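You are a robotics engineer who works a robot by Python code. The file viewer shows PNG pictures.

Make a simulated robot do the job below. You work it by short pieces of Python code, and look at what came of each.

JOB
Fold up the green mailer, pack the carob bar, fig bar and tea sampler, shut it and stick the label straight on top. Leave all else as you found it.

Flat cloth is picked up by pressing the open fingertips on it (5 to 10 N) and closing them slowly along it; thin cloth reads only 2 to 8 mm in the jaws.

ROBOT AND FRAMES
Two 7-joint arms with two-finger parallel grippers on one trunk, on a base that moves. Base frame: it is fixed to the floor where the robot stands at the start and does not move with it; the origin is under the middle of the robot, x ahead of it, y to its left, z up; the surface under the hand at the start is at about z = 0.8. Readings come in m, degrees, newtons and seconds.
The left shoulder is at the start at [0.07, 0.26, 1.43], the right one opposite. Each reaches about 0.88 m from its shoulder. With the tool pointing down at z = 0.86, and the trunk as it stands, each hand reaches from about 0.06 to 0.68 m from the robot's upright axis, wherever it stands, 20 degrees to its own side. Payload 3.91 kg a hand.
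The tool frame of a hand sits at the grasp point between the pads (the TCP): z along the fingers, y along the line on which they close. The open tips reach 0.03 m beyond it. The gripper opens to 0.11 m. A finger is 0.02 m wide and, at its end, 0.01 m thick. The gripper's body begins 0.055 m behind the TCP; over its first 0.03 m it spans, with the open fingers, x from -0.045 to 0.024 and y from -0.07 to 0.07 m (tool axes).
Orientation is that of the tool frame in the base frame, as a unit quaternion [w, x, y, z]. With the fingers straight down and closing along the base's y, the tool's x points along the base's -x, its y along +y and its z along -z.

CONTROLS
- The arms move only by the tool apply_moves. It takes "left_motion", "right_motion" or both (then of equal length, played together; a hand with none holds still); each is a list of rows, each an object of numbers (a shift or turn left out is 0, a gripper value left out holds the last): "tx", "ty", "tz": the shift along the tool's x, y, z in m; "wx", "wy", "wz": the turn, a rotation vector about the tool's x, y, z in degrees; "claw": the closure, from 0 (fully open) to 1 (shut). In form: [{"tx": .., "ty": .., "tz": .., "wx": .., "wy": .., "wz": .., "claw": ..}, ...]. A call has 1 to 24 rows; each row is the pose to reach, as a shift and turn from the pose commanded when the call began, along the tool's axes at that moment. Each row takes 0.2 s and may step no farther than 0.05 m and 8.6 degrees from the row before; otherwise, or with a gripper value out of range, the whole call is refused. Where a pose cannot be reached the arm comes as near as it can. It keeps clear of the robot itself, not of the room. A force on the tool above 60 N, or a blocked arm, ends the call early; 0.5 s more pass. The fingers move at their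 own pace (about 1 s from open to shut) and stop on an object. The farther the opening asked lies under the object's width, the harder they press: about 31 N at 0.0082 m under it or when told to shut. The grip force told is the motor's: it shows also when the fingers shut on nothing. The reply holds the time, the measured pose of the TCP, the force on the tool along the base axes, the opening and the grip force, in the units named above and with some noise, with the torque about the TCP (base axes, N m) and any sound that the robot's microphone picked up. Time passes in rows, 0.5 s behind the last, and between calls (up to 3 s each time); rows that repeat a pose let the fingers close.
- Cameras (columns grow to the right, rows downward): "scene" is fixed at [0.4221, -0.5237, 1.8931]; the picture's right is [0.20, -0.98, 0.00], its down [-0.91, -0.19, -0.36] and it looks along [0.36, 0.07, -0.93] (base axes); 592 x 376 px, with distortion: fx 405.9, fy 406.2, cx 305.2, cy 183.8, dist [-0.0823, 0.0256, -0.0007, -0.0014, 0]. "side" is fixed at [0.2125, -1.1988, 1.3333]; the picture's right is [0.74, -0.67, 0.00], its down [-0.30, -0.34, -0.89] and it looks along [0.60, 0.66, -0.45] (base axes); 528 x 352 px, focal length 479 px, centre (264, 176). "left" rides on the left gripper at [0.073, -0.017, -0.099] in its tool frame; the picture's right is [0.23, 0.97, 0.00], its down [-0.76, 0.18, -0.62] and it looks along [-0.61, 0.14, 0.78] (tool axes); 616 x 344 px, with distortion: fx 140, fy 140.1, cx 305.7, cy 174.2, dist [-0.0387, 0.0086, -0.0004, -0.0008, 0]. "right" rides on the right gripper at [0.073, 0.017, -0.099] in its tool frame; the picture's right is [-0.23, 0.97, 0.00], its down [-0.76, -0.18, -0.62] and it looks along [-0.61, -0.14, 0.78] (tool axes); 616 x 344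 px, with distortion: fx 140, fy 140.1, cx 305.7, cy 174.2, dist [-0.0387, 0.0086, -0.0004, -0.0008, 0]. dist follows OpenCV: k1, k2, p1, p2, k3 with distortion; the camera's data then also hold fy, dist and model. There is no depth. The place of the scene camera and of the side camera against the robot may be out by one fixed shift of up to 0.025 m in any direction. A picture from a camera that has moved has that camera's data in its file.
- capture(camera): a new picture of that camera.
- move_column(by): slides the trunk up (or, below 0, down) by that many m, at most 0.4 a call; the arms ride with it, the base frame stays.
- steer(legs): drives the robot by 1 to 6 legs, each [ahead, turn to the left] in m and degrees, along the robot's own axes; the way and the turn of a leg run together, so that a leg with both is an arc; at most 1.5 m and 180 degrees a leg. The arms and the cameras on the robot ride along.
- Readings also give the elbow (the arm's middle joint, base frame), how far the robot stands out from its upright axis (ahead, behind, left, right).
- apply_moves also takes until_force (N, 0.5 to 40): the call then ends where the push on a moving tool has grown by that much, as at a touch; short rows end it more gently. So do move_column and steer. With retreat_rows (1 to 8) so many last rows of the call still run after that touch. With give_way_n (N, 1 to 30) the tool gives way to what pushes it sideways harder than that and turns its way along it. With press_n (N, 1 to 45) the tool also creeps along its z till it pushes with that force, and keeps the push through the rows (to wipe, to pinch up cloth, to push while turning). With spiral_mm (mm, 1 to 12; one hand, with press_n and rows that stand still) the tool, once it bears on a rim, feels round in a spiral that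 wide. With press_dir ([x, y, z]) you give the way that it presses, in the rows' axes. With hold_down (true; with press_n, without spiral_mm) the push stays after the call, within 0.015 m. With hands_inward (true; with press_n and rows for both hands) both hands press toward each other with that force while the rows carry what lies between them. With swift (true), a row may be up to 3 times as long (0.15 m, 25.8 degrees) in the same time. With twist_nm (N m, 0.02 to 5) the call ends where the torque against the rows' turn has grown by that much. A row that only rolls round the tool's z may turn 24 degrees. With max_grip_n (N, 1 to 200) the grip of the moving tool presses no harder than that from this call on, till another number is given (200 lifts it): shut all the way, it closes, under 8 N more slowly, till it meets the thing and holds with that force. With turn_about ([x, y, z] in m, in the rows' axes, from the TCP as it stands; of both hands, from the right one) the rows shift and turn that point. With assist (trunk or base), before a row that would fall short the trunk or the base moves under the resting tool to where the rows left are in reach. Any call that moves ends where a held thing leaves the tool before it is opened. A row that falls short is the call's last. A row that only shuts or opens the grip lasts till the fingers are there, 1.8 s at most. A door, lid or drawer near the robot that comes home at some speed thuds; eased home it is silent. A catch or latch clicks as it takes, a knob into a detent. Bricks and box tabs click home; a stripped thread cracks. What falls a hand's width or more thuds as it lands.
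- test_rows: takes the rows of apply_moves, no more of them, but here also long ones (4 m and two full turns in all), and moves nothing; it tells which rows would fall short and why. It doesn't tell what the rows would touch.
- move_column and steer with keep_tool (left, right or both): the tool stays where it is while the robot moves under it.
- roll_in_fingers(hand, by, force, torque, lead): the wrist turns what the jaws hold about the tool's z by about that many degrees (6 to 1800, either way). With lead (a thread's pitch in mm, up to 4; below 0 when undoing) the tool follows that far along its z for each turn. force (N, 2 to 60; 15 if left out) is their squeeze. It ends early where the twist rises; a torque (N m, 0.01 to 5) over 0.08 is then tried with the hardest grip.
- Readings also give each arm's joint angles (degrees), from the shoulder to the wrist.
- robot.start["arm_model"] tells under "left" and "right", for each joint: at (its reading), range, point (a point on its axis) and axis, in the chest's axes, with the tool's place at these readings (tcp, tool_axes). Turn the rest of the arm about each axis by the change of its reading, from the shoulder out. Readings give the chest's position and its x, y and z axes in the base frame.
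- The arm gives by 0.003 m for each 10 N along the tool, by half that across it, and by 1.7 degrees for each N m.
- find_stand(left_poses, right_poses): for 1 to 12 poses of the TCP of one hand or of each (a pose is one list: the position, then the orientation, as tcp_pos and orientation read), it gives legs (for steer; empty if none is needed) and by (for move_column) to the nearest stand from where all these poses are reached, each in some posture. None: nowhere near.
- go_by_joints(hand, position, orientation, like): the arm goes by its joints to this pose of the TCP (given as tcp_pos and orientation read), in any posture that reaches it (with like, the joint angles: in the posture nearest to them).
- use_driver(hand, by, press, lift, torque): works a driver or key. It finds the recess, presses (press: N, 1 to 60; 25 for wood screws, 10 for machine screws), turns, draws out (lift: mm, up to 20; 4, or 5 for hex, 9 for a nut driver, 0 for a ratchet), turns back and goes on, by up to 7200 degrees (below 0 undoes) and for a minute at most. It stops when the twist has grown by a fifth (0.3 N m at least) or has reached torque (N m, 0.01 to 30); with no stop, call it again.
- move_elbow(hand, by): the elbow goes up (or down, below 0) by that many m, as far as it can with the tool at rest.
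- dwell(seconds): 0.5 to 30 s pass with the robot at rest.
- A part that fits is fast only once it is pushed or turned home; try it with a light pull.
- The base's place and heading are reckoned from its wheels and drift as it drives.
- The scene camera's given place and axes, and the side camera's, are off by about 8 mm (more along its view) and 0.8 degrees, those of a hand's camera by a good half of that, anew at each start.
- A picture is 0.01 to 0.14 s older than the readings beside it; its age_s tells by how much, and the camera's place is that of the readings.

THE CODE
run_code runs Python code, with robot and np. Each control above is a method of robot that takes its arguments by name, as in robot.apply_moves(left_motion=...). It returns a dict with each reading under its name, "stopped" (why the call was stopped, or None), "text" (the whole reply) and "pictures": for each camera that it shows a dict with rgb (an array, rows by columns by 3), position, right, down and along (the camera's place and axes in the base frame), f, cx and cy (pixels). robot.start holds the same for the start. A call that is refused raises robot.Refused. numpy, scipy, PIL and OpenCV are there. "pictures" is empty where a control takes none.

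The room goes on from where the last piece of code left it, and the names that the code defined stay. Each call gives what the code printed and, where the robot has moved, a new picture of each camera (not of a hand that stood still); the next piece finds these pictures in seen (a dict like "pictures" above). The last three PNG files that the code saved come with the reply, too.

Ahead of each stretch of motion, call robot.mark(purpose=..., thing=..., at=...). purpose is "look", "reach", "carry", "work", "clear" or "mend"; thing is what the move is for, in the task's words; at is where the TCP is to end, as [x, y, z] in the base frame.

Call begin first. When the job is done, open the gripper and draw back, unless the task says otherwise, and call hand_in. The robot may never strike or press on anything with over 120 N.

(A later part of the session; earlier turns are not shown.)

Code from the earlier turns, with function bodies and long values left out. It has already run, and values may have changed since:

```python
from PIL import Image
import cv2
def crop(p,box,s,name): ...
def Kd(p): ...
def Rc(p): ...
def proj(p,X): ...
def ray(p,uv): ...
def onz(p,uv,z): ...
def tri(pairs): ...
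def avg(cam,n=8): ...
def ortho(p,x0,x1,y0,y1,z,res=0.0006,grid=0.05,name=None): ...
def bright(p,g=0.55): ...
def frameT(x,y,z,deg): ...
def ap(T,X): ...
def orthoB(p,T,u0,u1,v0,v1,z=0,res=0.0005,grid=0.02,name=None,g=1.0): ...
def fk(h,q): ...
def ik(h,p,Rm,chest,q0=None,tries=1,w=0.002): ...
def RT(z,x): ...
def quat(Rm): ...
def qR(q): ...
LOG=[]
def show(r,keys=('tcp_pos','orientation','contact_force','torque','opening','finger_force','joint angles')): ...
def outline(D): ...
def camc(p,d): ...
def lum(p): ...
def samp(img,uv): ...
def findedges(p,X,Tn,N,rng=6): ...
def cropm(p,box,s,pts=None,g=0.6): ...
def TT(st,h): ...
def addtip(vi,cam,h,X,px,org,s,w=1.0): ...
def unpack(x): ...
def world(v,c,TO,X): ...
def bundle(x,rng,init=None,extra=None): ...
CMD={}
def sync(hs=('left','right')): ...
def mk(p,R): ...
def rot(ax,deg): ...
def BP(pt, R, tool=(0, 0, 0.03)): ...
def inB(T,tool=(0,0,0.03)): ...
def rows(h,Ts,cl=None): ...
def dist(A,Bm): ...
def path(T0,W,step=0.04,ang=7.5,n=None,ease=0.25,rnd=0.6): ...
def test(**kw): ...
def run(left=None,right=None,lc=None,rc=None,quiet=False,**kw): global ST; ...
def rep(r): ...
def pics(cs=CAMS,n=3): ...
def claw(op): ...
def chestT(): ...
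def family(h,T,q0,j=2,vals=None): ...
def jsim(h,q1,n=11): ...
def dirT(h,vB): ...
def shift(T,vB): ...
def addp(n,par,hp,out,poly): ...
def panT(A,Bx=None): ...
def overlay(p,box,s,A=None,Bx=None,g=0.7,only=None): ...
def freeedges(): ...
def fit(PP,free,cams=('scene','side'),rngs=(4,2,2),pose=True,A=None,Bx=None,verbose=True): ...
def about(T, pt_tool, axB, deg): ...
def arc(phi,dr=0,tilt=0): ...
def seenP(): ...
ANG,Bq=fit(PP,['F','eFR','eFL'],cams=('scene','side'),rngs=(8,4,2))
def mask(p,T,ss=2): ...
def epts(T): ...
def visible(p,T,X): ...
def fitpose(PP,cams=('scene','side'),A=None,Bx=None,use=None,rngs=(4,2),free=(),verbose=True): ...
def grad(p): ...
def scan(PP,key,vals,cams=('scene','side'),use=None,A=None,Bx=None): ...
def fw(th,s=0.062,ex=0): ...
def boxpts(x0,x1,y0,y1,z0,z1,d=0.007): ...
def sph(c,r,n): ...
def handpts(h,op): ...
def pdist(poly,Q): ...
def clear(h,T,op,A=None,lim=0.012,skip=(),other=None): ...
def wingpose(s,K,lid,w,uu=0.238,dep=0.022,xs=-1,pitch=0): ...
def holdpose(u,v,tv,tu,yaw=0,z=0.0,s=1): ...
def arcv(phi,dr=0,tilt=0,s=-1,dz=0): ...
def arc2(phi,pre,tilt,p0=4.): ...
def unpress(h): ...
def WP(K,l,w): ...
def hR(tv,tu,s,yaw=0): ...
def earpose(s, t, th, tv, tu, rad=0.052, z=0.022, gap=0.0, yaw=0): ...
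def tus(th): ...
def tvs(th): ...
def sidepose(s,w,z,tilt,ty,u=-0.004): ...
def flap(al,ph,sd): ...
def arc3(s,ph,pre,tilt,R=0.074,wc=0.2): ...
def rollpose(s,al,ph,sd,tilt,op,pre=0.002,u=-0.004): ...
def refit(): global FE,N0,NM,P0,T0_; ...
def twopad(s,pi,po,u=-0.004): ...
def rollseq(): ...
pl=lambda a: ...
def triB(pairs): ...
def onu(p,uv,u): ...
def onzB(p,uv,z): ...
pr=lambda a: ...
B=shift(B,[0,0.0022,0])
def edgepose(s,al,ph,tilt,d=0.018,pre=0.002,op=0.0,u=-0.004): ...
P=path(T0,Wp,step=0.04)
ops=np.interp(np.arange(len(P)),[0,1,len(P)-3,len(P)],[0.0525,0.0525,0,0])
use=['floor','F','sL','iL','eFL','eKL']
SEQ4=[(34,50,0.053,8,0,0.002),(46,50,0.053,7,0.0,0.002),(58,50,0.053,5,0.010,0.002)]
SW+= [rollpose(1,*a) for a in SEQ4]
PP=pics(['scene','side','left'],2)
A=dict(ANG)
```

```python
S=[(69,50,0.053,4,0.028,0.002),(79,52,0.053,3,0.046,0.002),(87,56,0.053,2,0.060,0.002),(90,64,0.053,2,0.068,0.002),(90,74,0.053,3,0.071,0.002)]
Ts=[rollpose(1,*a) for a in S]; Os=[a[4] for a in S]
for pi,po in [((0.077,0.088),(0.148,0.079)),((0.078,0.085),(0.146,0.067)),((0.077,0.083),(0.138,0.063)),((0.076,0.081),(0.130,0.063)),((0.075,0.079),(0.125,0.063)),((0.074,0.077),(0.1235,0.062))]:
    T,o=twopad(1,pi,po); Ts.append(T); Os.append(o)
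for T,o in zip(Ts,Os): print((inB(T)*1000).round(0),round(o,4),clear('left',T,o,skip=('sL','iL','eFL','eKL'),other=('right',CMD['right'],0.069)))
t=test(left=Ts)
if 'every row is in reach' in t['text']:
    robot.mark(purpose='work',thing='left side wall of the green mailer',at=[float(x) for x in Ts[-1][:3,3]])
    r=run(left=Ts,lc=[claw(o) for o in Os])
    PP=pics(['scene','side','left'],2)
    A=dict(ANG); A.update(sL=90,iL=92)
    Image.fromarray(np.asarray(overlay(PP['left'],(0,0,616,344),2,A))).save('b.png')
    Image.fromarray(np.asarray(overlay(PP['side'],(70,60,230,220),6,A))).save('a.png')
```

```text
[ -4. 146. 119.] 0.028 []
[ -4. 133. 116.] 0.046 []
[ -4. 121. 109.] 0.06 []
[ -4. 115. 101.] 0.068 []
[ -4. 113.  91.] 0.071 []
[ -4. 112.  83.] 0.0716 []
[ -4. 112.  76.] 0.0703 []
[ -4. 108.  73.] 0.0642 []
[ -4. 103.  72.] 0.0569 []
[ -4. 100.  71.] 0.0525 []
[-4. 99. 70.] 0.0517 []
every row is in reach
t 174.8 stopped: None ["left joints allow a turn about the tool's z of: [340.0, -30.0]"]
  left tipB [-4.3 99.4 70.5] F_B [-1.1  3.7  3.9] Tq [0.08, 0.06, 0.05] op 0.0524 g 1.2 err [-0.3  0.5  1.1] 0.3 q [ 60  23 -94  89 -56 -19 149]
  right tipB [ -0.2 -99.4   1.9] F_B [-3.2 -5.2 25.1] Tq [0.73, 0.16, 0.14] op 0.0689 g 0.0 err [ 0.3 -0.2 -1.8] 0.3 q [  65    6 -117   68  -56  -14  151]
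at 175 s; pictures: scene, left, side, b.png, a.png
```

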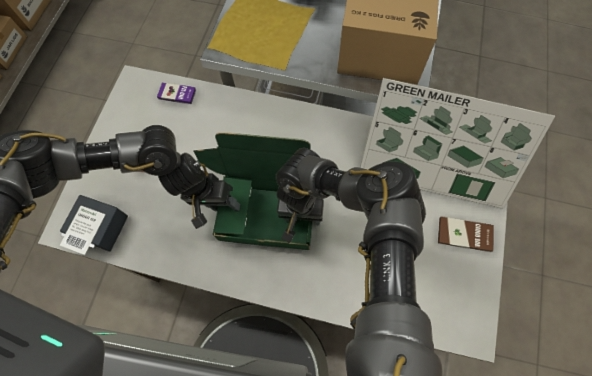

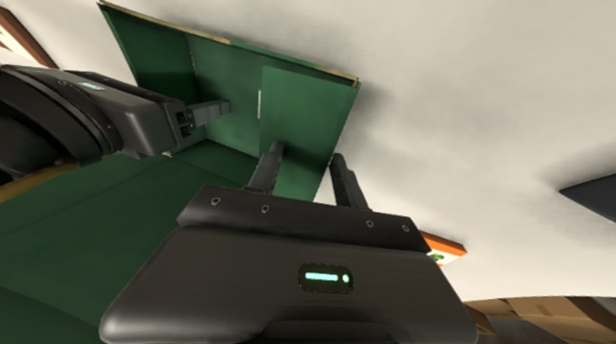

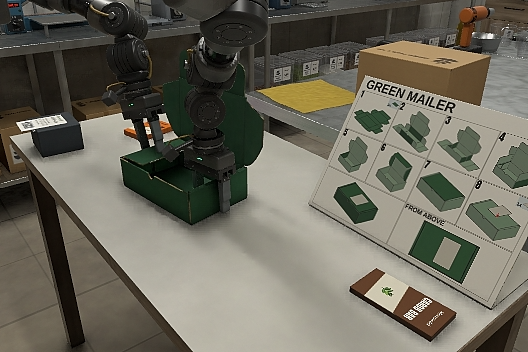

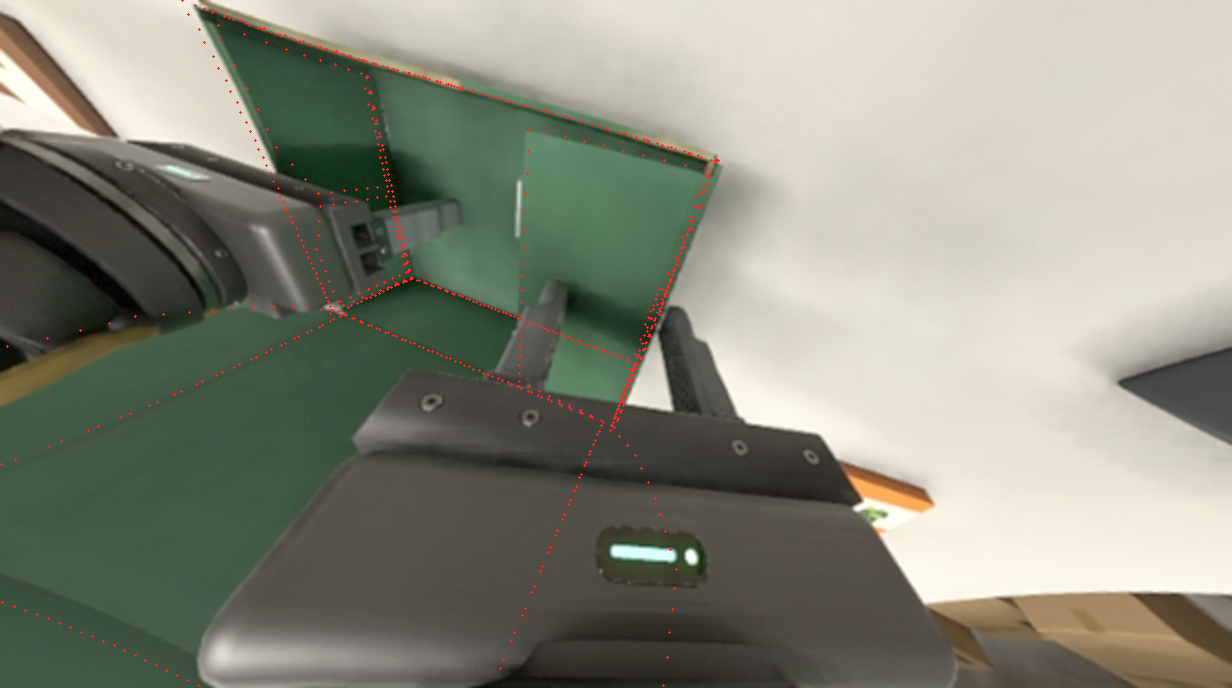

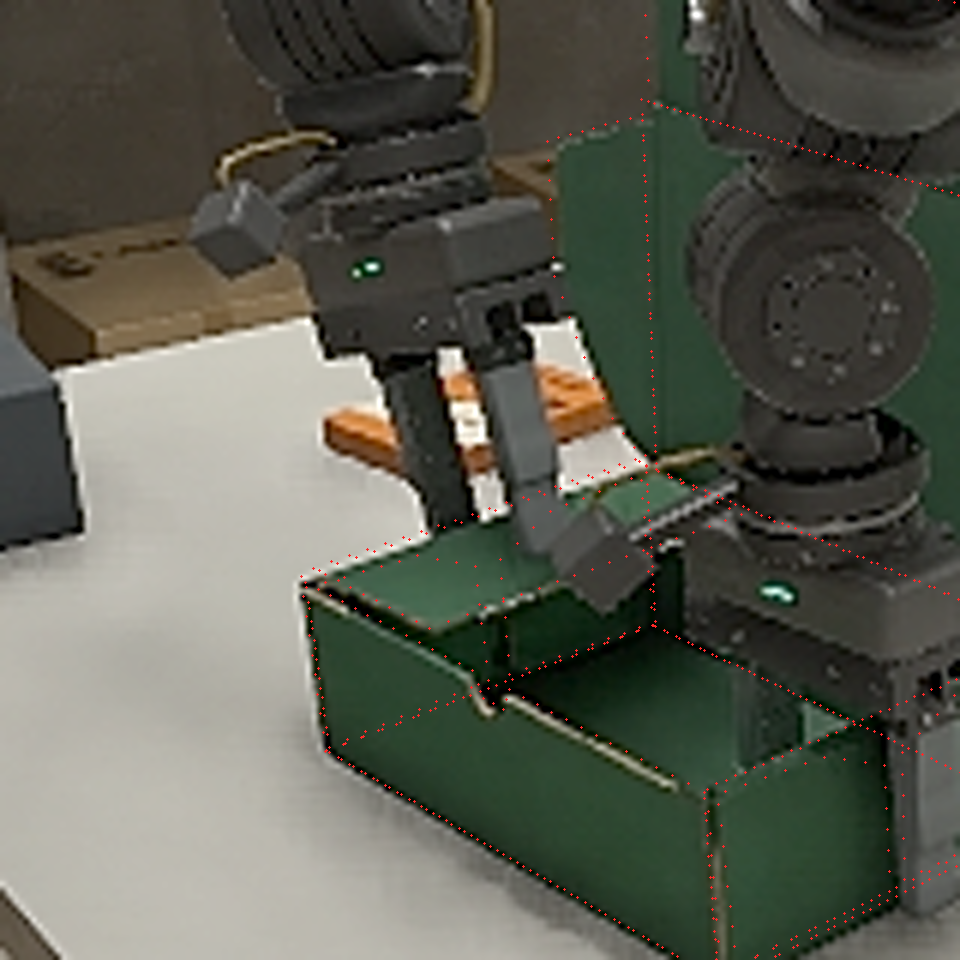

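```python
L=rollseq()[:6]+[((0.0955,0.018),(0.1245,0.018)),((0.0955,0.008),(0.1245,0.008)),((0.104,0.007),(0.1245,0.007)),((0.112,0.007),(0.1245,0.007))]
Ts=[];Os=[]
for pi,po in L:
    T,o=twopad(1,pi,po); Ts.append(T); Os.append(o)
Ts+=[twopad(1,(0.1155,0.0065),(0.124,0.0065))[0]]*3; Os+=[0,0,0]
for T,o in zip(Ts,Os): print((inB(T)*1000).round(0),round(o,4),clear('left',T,o,skip=('sL','iL','eFL','eKL'),other=('right',CMD['right'],0.069)))
t=test(left=Ts)
if 'every row is in reach' in t['text']:
    robot.mark(purpose='work',thing='left side wall of the green mailer',at=[float(x) for x in Ts[-1][:3,3]])
    r=run(left=Ts,lc=[claw(o) for o in Os])
    print(r['text'])
```

```text
[-4. 98. 58.] 0.0533 []
[-4. 99. 51.] 0.0504 []
[ -4. 100.  44.] 0.0467 []
[ -4. 103.  38.] 0.0414 []
[ -4. 106.  31.] 0.0347 []
[ -4. 110.  27.] 0.0275 []
[ -4. 110.  18.] 0.029 []
[ -4. 110.   8.] 0.029 [('f+', 'table', 9), ('f+', 'floor', 9), ('f-', 'table', 9), ('f-', 'floor', 8)]
[ -4. 114.   7.] 0.0205 [('f+', 'table', 8), ('f+', 'floor', 8), ('f-', 'table', 8), ('f-', 'floor', 7)]
[ -4. 118.   7.] 0.0125 [('f+', 'table', 8), ('f+', 'floor', 8), ('f-', 'table', 8), ('f-', 'floor', 7)]
[ -4. 120.   6.] 0 [('f+', 'table', 8), ('f+', 'floor', 6), ('f-', 'table', 8), ('f-', 'floor', 6)]
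[ -4. 120.   6.] 0 [('f+', 'table', 8), ('f+', 'floor', 6), ('f-', 'table', 8), ('f-', 'floor', 6)]
[ -4. 120.   6.] 0 [('f+', 'table', 8), ('f+', 'floor', 6), ('f-', 'table', 8), ('f-', 'floor', 6)]
every row is in reach
t 177.6 stopped: None ["left joints allow a turn about the tool's z of: [350.0, -190.0]"]
  left tipB [ -3.5 114.5  15.6] F_B [-2.4 -1.2 28. ] Tq [-0.67, -0.14, 0.04] op 0.0216 g 30.2 err [ 0.3 -4.6  9.1] 1.4 q [  59   12 -101   74  -62  -24  152]
  right tipB [ -0.2 -99.5   1.9] F_B [-0.6 -4.  21.7] Tq [0.75, 0.05, 0.06] op 0.0691 g 0.1 err [ 0.1 -0.3 -1.8] 0.3 q [  65    6 -117   68  -56  -14  151]
clock: 177.6
left_tcp_pos: [0.6998, -0.2506, 0.8471]
left_orientation: [0.005, -0.047, 0.999, -0.011]
left_contact_force: [-2.3, -1.4, 28.0]
left_mean force: [-1.2, -1.56, 27.7]
left_torque: [-0.67, -0.14, 0.04]
left_opening: 0.0216
left_finger_force: 30.2
left_joint angles: [59.0, 12.2, -101.2, 74.0, -62.5, -23.6, 151.6]
left_elbow: [0.6237, -0.0434, 1.2131]
right_tcp_pos: [0.7239, -0.4625, 0.8334]
right_orientation: [0.005, -0.047, 0.999, -0.023]
right_contact_force: [-0.2, -4.0, 21.7]
right_mean force: [0.54, -3.39, 22.14]
right_still pressing with: 24
right_torque: [0.75, 0.05, 0.06]
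right_opening: 0.0691
right_finger_force: 0.1
right_joint angles: [64.9, 6.2, -116.9, 68.0, -56.2, -14.2, 151.2]
right_elbow: [0.6668, -0.6273, 1.2402]
left joints allow a turn about the tool's z of: [350.0, -190.0]
trunk travel left (down, up): [-0.921, 0.019]
robot x, y, heading: [0.2484, -0.3721, 2.4]
stands out: [0.547, 0.284, 0.384, 0.356]
chest position: [0.2416, -0.3723, 1.411]
chest axes: [[0.9991, 0.0423, 0.004], [-0.0424, 0.9991, 0.0008], [-0.0039, -0.0009, 1.0]]
at 178 s; pictures: scene, left, side
```

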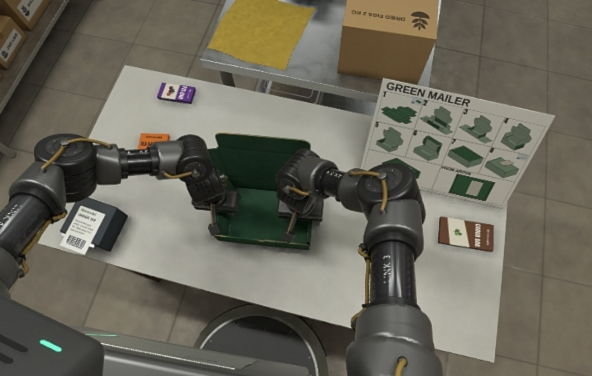

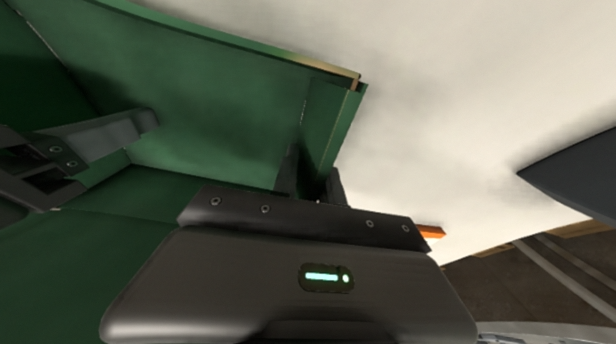

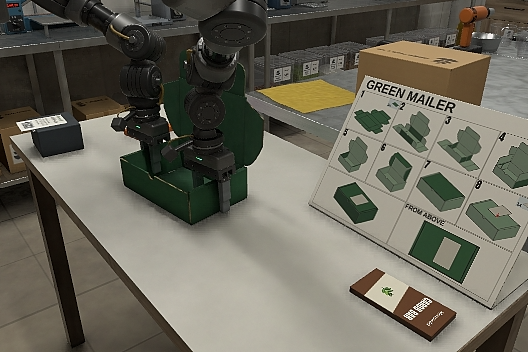

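```python
Ts=[BP([-0.004,w,z],hR(0,0,1)) for w,z in ((0.117,0.0135),(0.118,0.0165),(0.119,0.0175),(0.1195,0.0175))]
r=run(left=Ts,lc=1)
print(r['left_opening'],r['left_contact_force'])
```

```text
t 179.5 stopped: None ["left joints allow a turn about the tool's z of: [350.0, -40.0]"]
  left tipB [ -4.2 120.3  18. ] F_B [3.2 5.2 3.1] Tq [-0.12, -0.09, -0.02] op 0.0087 g 31.1 err [-0.4  0.6  0.5] 0.6 q [  59   12 -101   74  -64  -24  153]
  right tipB [ -0.2 -99.3   1.9] F_B [-3.6 -4.6 25.7] Tq [0.75, 0.17, 0.11] op 0.0689 g 0.1 err [ 0.3 -0.  -1.8] 0.3 q [  65    6 -117   68  -56  -14  151]
0.0087 [2.7, 5.5, 3.1]
at 180 s; pictures: scene, left, side
```

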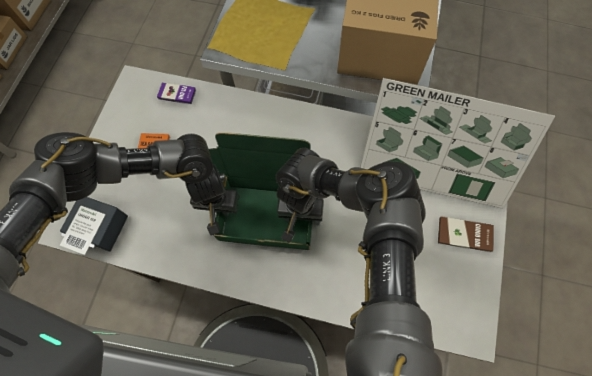

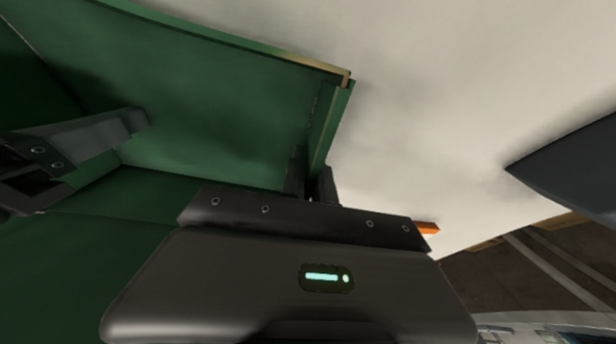

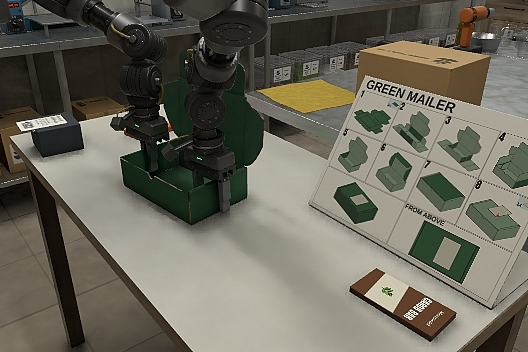

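```python
print([ (l['clock'],k,v) for l in LOG[-3:] for k,v in l.items() if 'sound' in k or 'heard' in k])
Ts=[BP([-0.004,w,z],hR(0,0,1)) for w,z in ((0.1205,0.0155),(0.1205,0.0155),(0.120,0.0155),(0.119,0.0165))]
r=run(left=Ts,lc=[1,claw(0.012),claw(0.022),claw(0.03)])
PP=pics(['scene','side','left'],2)
A=dict(ANG); A.update(sL=90,iL=180)
Image.fromarray(np.asarray(cropm(PP['left'],(200,30,420,220),5,g=0.6))).save('b.png')
```

```text
[]
t 180.6 stopped: None ["left joints allow a turn about the tool's z of: [350.0, -40.0]"]
  left tipB [ -4.3 117.9  15. ] F_B [0.5 0.3 0. ] Tq [0.02, 0.02, 0.01] op 0.0303 g 0.1 err [-0.4 -1.1 -1.5] 0.2 q [  59   12 -101   74  -64  -24  152]
  right tipB [ -0.2 -99.3   1.8] F_B [-3.  -5.3 25.5] Tq [0.78, 0.13, 0.13] op 0.069 g 0.0 err [ 0.3 -0.1 -1.9] 0.2 q [  65    6 -117   68  -56  -14  151]
at 181 s; pictures: scene, left, side, b.png
```

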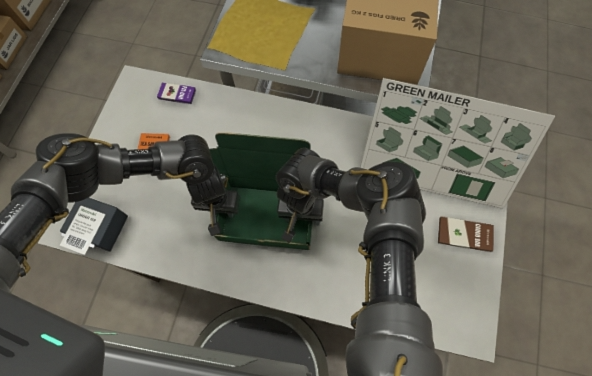

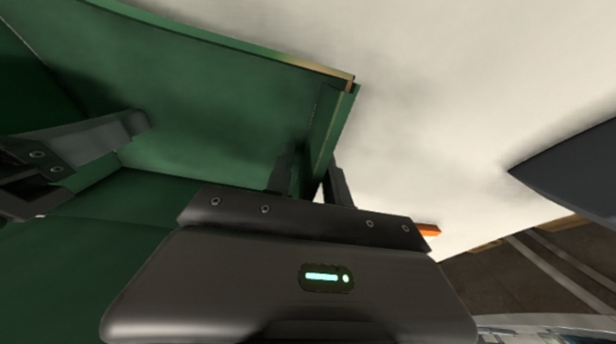

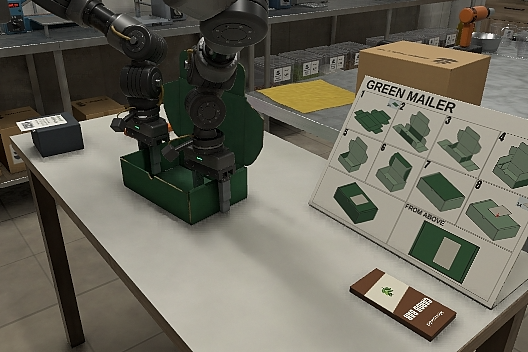

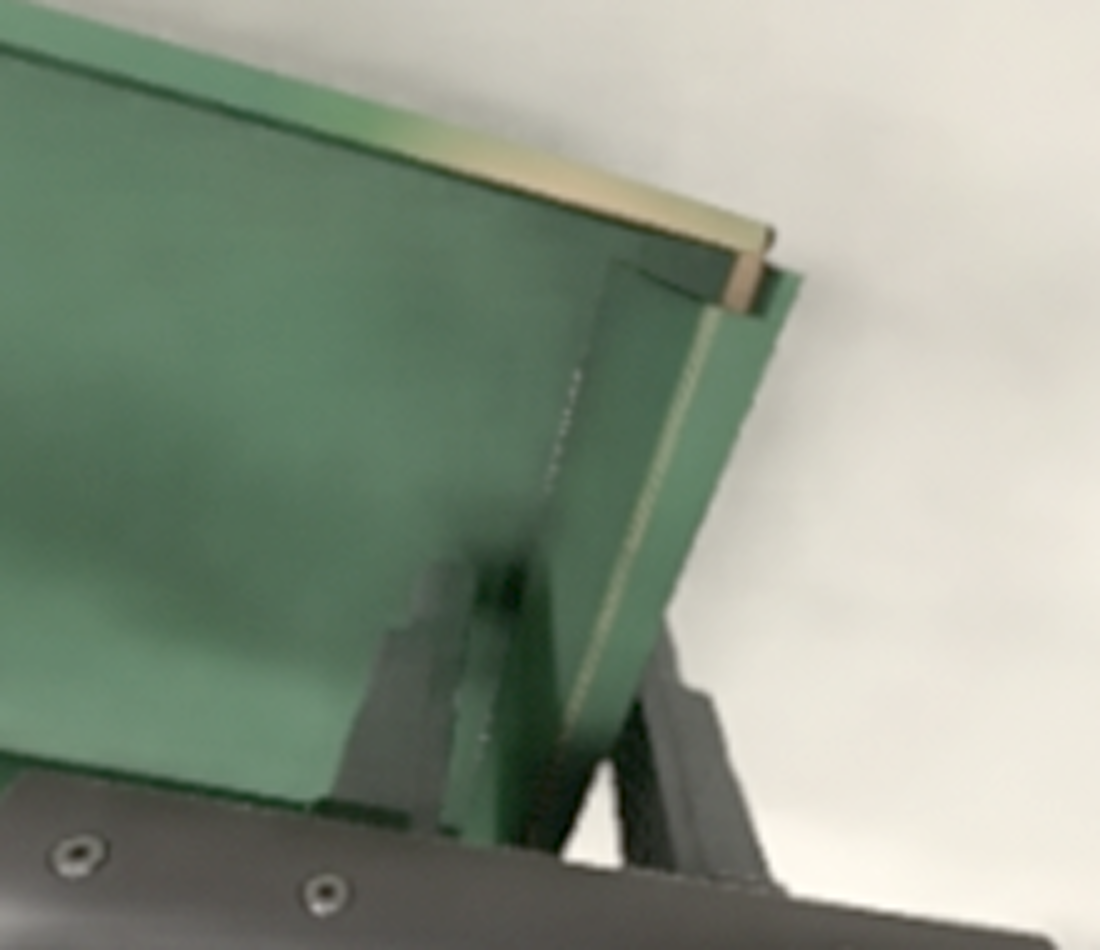

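```python
for l in LOG:
    s=[x for x in l['text'].split('\n') if 'click' in x or 'sound' in x or 'thud' in x]
    if s: print(l['clock'],s,[k for k in l if 'left' not in k and 'right' not in k])
PP=pics(['left','right'],6)
def mark_pts(p,box,s,pts,g=0.6):
    im=np.ascontiguousarray(cropm(p,box,s,g=g))
    for a in proj(p,ap(B,np.array(pts))):
        cv2.circle(im,(int((a[0]-box[0]+.5)*s),int((a[1]-box[1]+.5)*s)),1,(255,40,40),-1)
    return im
pts=[[u,w,0] for u in (-.075,-.06,-.025,0,.025) for w in (0.105,0.110,0.115,0.120)]
Image.fromarray(mark_pts(PP['left'],(280,60,380,190),9,pts)).save('a.png')
pts=[[u,-w,0] for u in (-.075,-.06,-.025,0,.025) for w in (0.105,0.110,0.115,0.120)]
Image.fromarray(mark_pts(PP['right'],(200,40,330,190),8,pts)).save('b.png')
Image.fromarray(np.asarray(cropm(PP['right'],(0,0,616,344),2,g=0.6))).save('c.png')
```

```text
142.8 ['heard: click, click'] ['stopped', 'text', 'clock', 'robot x, y, heading', 'stands out', 'chest position', 'chest axes', 'heard']
at 181 s; pictures: a.png, b.png, c.png
```

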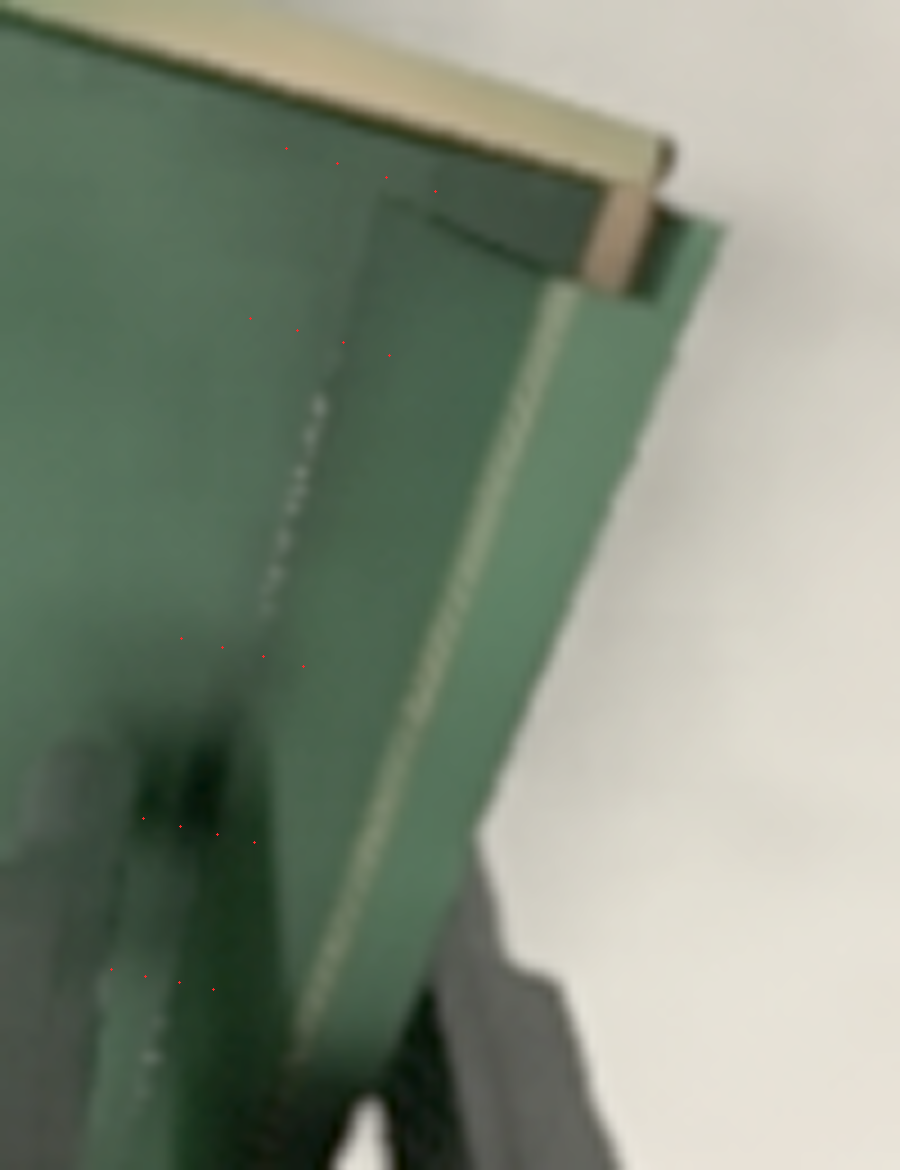

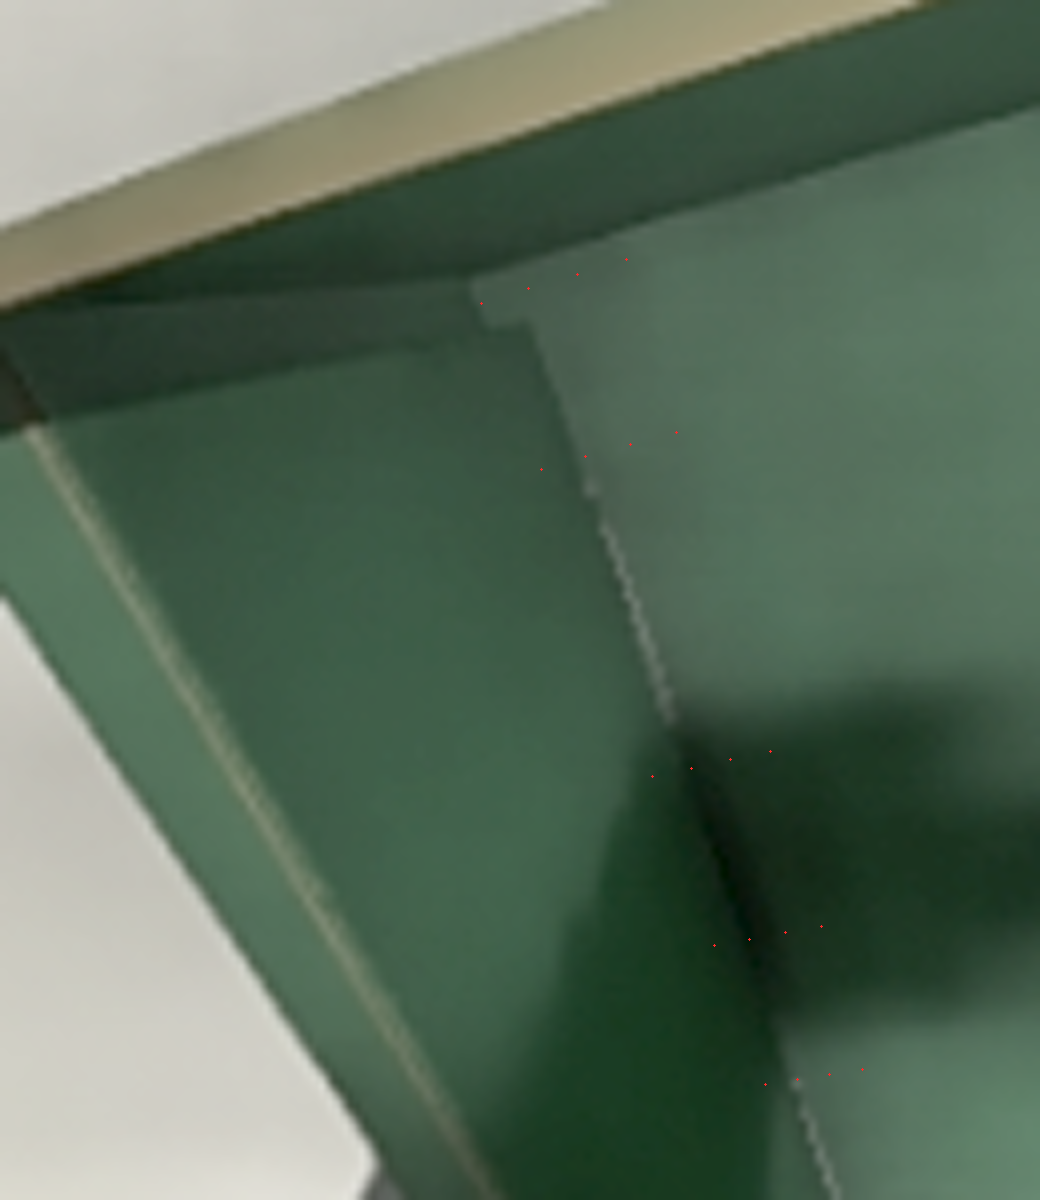

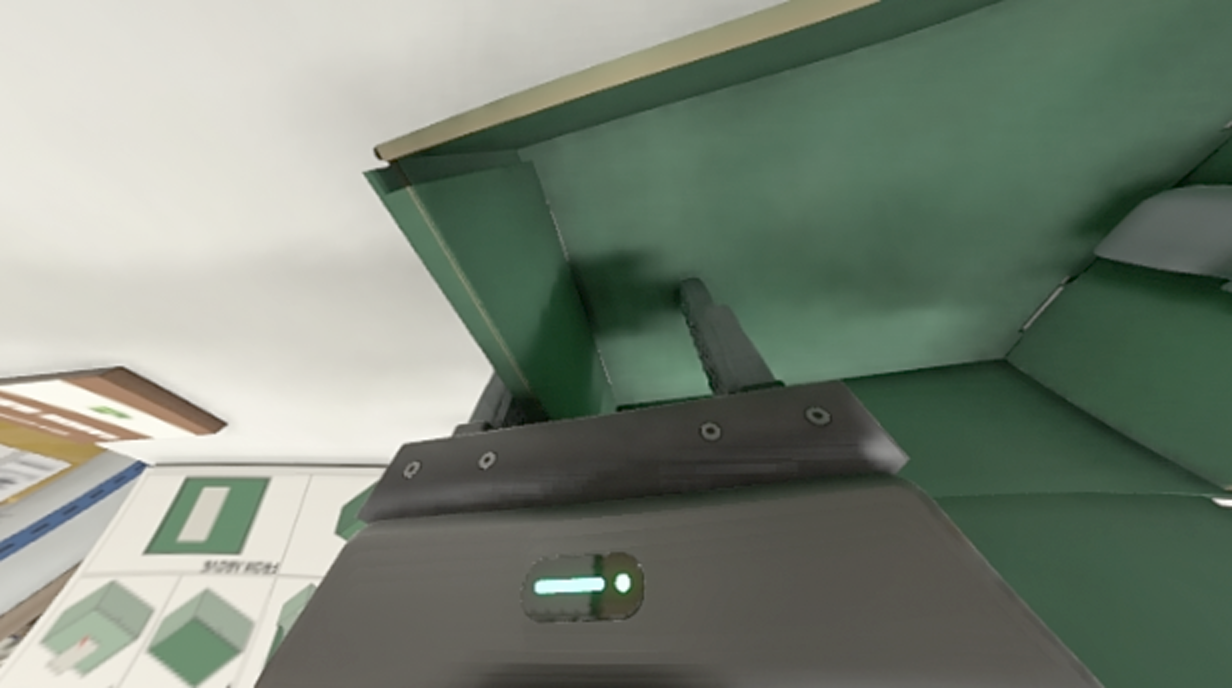

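```python
PP=pics(['left','right'],8)
crop(PP['right'],(490,75,616,195),8,'a.png')
crop(PP['left'],(20,60,146,180),8,'b.png')
Image.fromarray(np.asarray(cropm(PP['right'],(490,75,616,195),8,g=0.55))).save('a.png')
Image.fromarray(np.asarray(cropm(PP['left'],(20,60,146,180),8,g=0.55))).save('b.png')
pts=[[u,w,z] for u in (-.075,-.06,-.025,0.025,.06,.075) for w,z in ((0.110,0),(0.115,0),(0.115,0.005))]
Image.fromarray(mark_pts(PP['right'],(490,75,616,195),8,pts)).save('c.png')
```

```text
at 181 s; pictures: a.png, b.png, c.png
```

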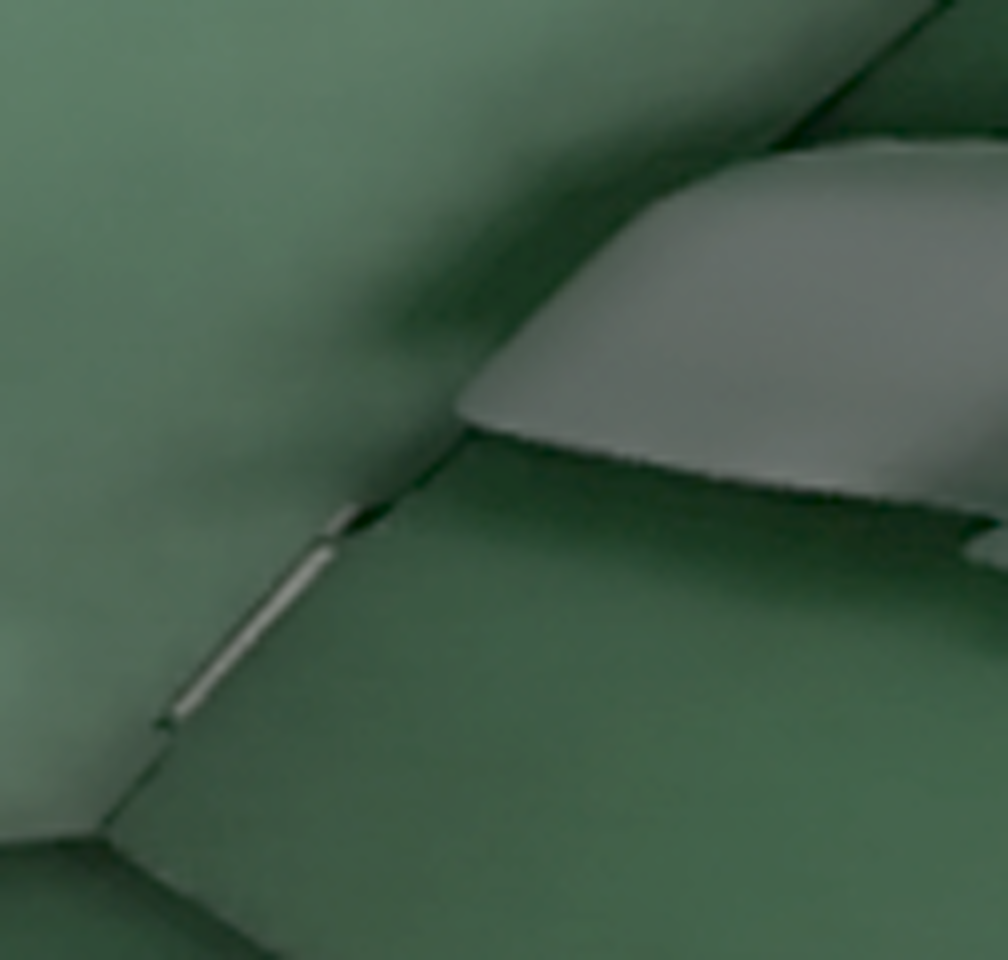

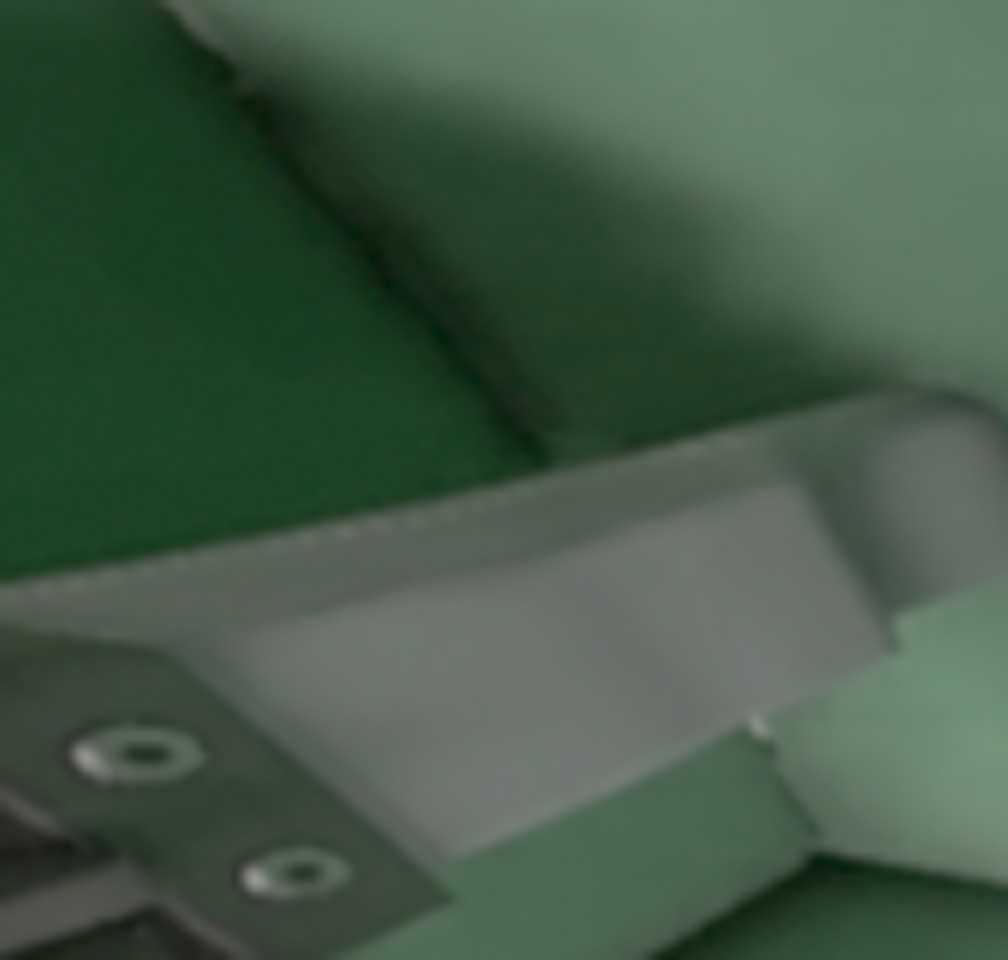

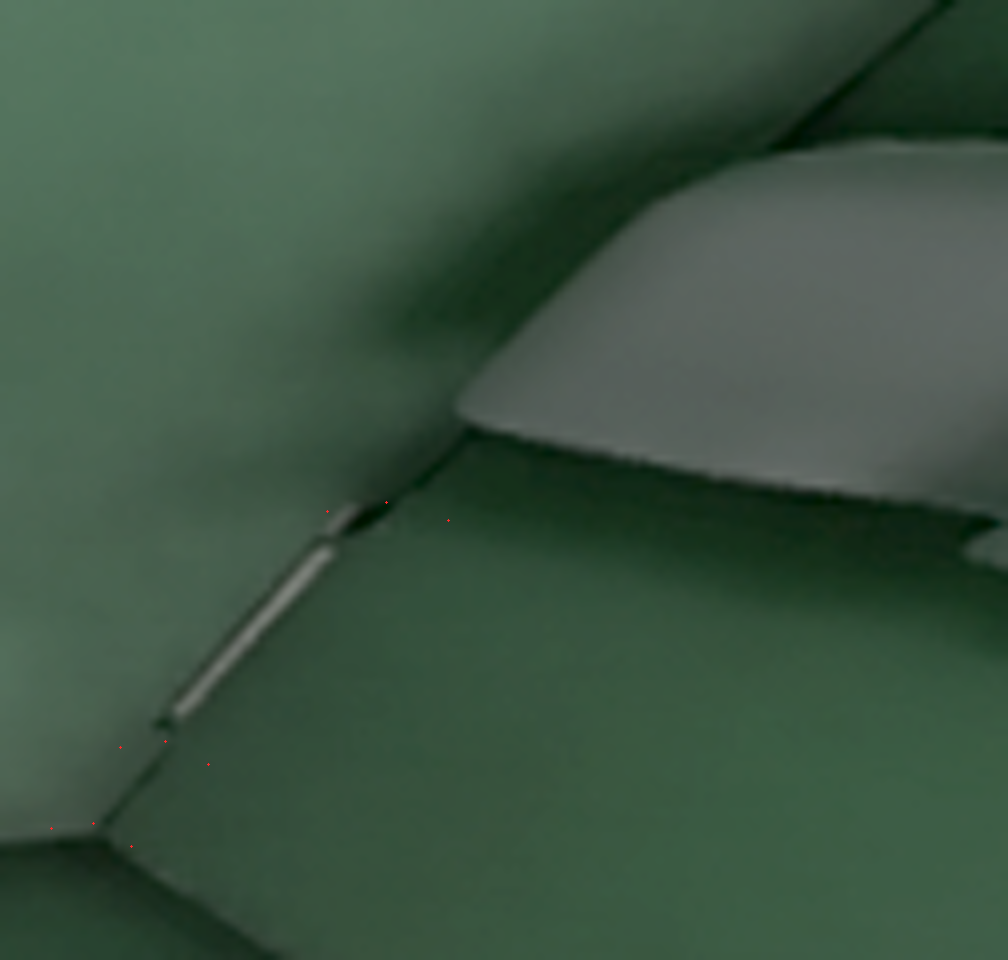

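```python
R0=hR(0,0,1)
Ts=[BP([-0.003,w,z],R0) for w,z in ((0.119,0.04),(0.119,0.075),(0.124,0.088),(0.1335,0.086),(0.1335,0.082))]
Tp=BP([-0.003,0.1335,0.064],R0)
t=test(left=Ts+[Tp])
robot.mark(purpose='work',thing='tabs of the left side wall',at=[float(x) for x in BP([-0.003,0.1335,0.076],R0)[:3,3]])
r=run(left=Ts)
r=run(left=[BP([-0.003,0.1335,z],R0) for z in (0.078,0.075,0.072,0.069,0.066)],until_force=28)
print(r.get('heard'))
```

```text
every row is in reach
t 181.9 stopped: None ["left joints allow a turn about the tool's z of: [350.0, -10.0]"]
  left tipB [ -4.5 132.3  82.5] F_B [-0.  -0.4  0. ] Tq [0.01, 0.02, -0.02] op 0.0303 g 0.0 err [-1.6 -1.2  0.5] 0.2 q [ 64  16 -98  87 -73 -24 162]
  right tipB [ -0.1 -99.3   1.8] F_B [-3.4 -4.6 24.9] Tq [0.81, 0.17, 0.07] op 0.0692 g 0.1 err [ 0.4 -0.1 -1.9] 0.2 q [  65    6 -117   68  -56  -14  151]
t 183.3 stopped: None ["left joints allow a turn about the tool's z of: [350.0, -20.0]"]
  left tipB [ -3.8 133.4  75.3] F_B [-2.6  1.8 22. ] Tq [-0.3, 0.12, -0.03] op 0.0301 g 0.1 err [-0.9  0.1  9.3] 0.6 q [ 64  16 -98  85 -72 -24 160]
  right tipB [ -0.1 -99.2   1.9] F_B [ 0.4 -4.6 22.8] Tq [0.78, 0.14, 0.09] op 0.0692 g 0.1 err [ 0.2 -0.  -1.8] 0.3 q [  65    6 -117   68  -56  -14  151]
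None
at 183 s; pictures: scene, left, side
```

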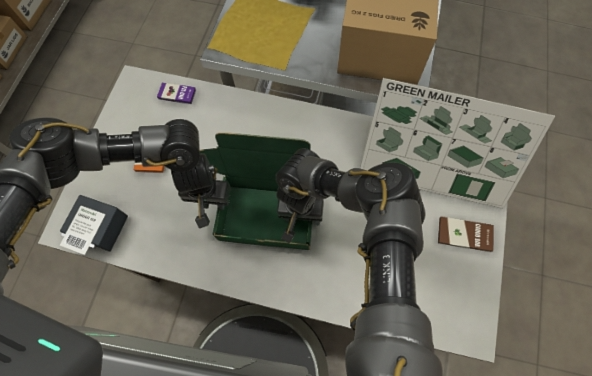

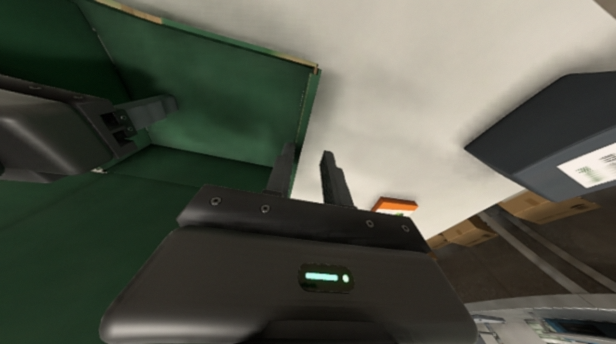

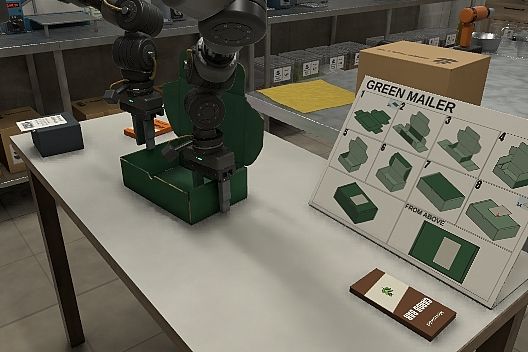

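```python
P_before=PP
PP=pics(['left','right'],8)
a=np.asarray(cropm(P_before['right'],(496,40,616,195),6,g=0.55)); b=np.asarray(cropm(PP['right'],(496,40,616,195),6,g=0.55))
Image.fromarray(np.hstack([a,b])).save('a.png')
a=np.asarray(cropm(P_before['right'],(500,130,550,185),12,g=0.55)); b=np.asarray(cropm(PP['right'],(500,130,550,185),12,g=0.55))
Image.fromarray(np.hstack([a,b])).save('b.png')
Image.fromarray(np.asarray(cropm(PP['left'],(60,10,340,200),4,g=0.6))).save('c.png')
```

```text
at 183 s; pictures: a.png, b.png, c.png
```

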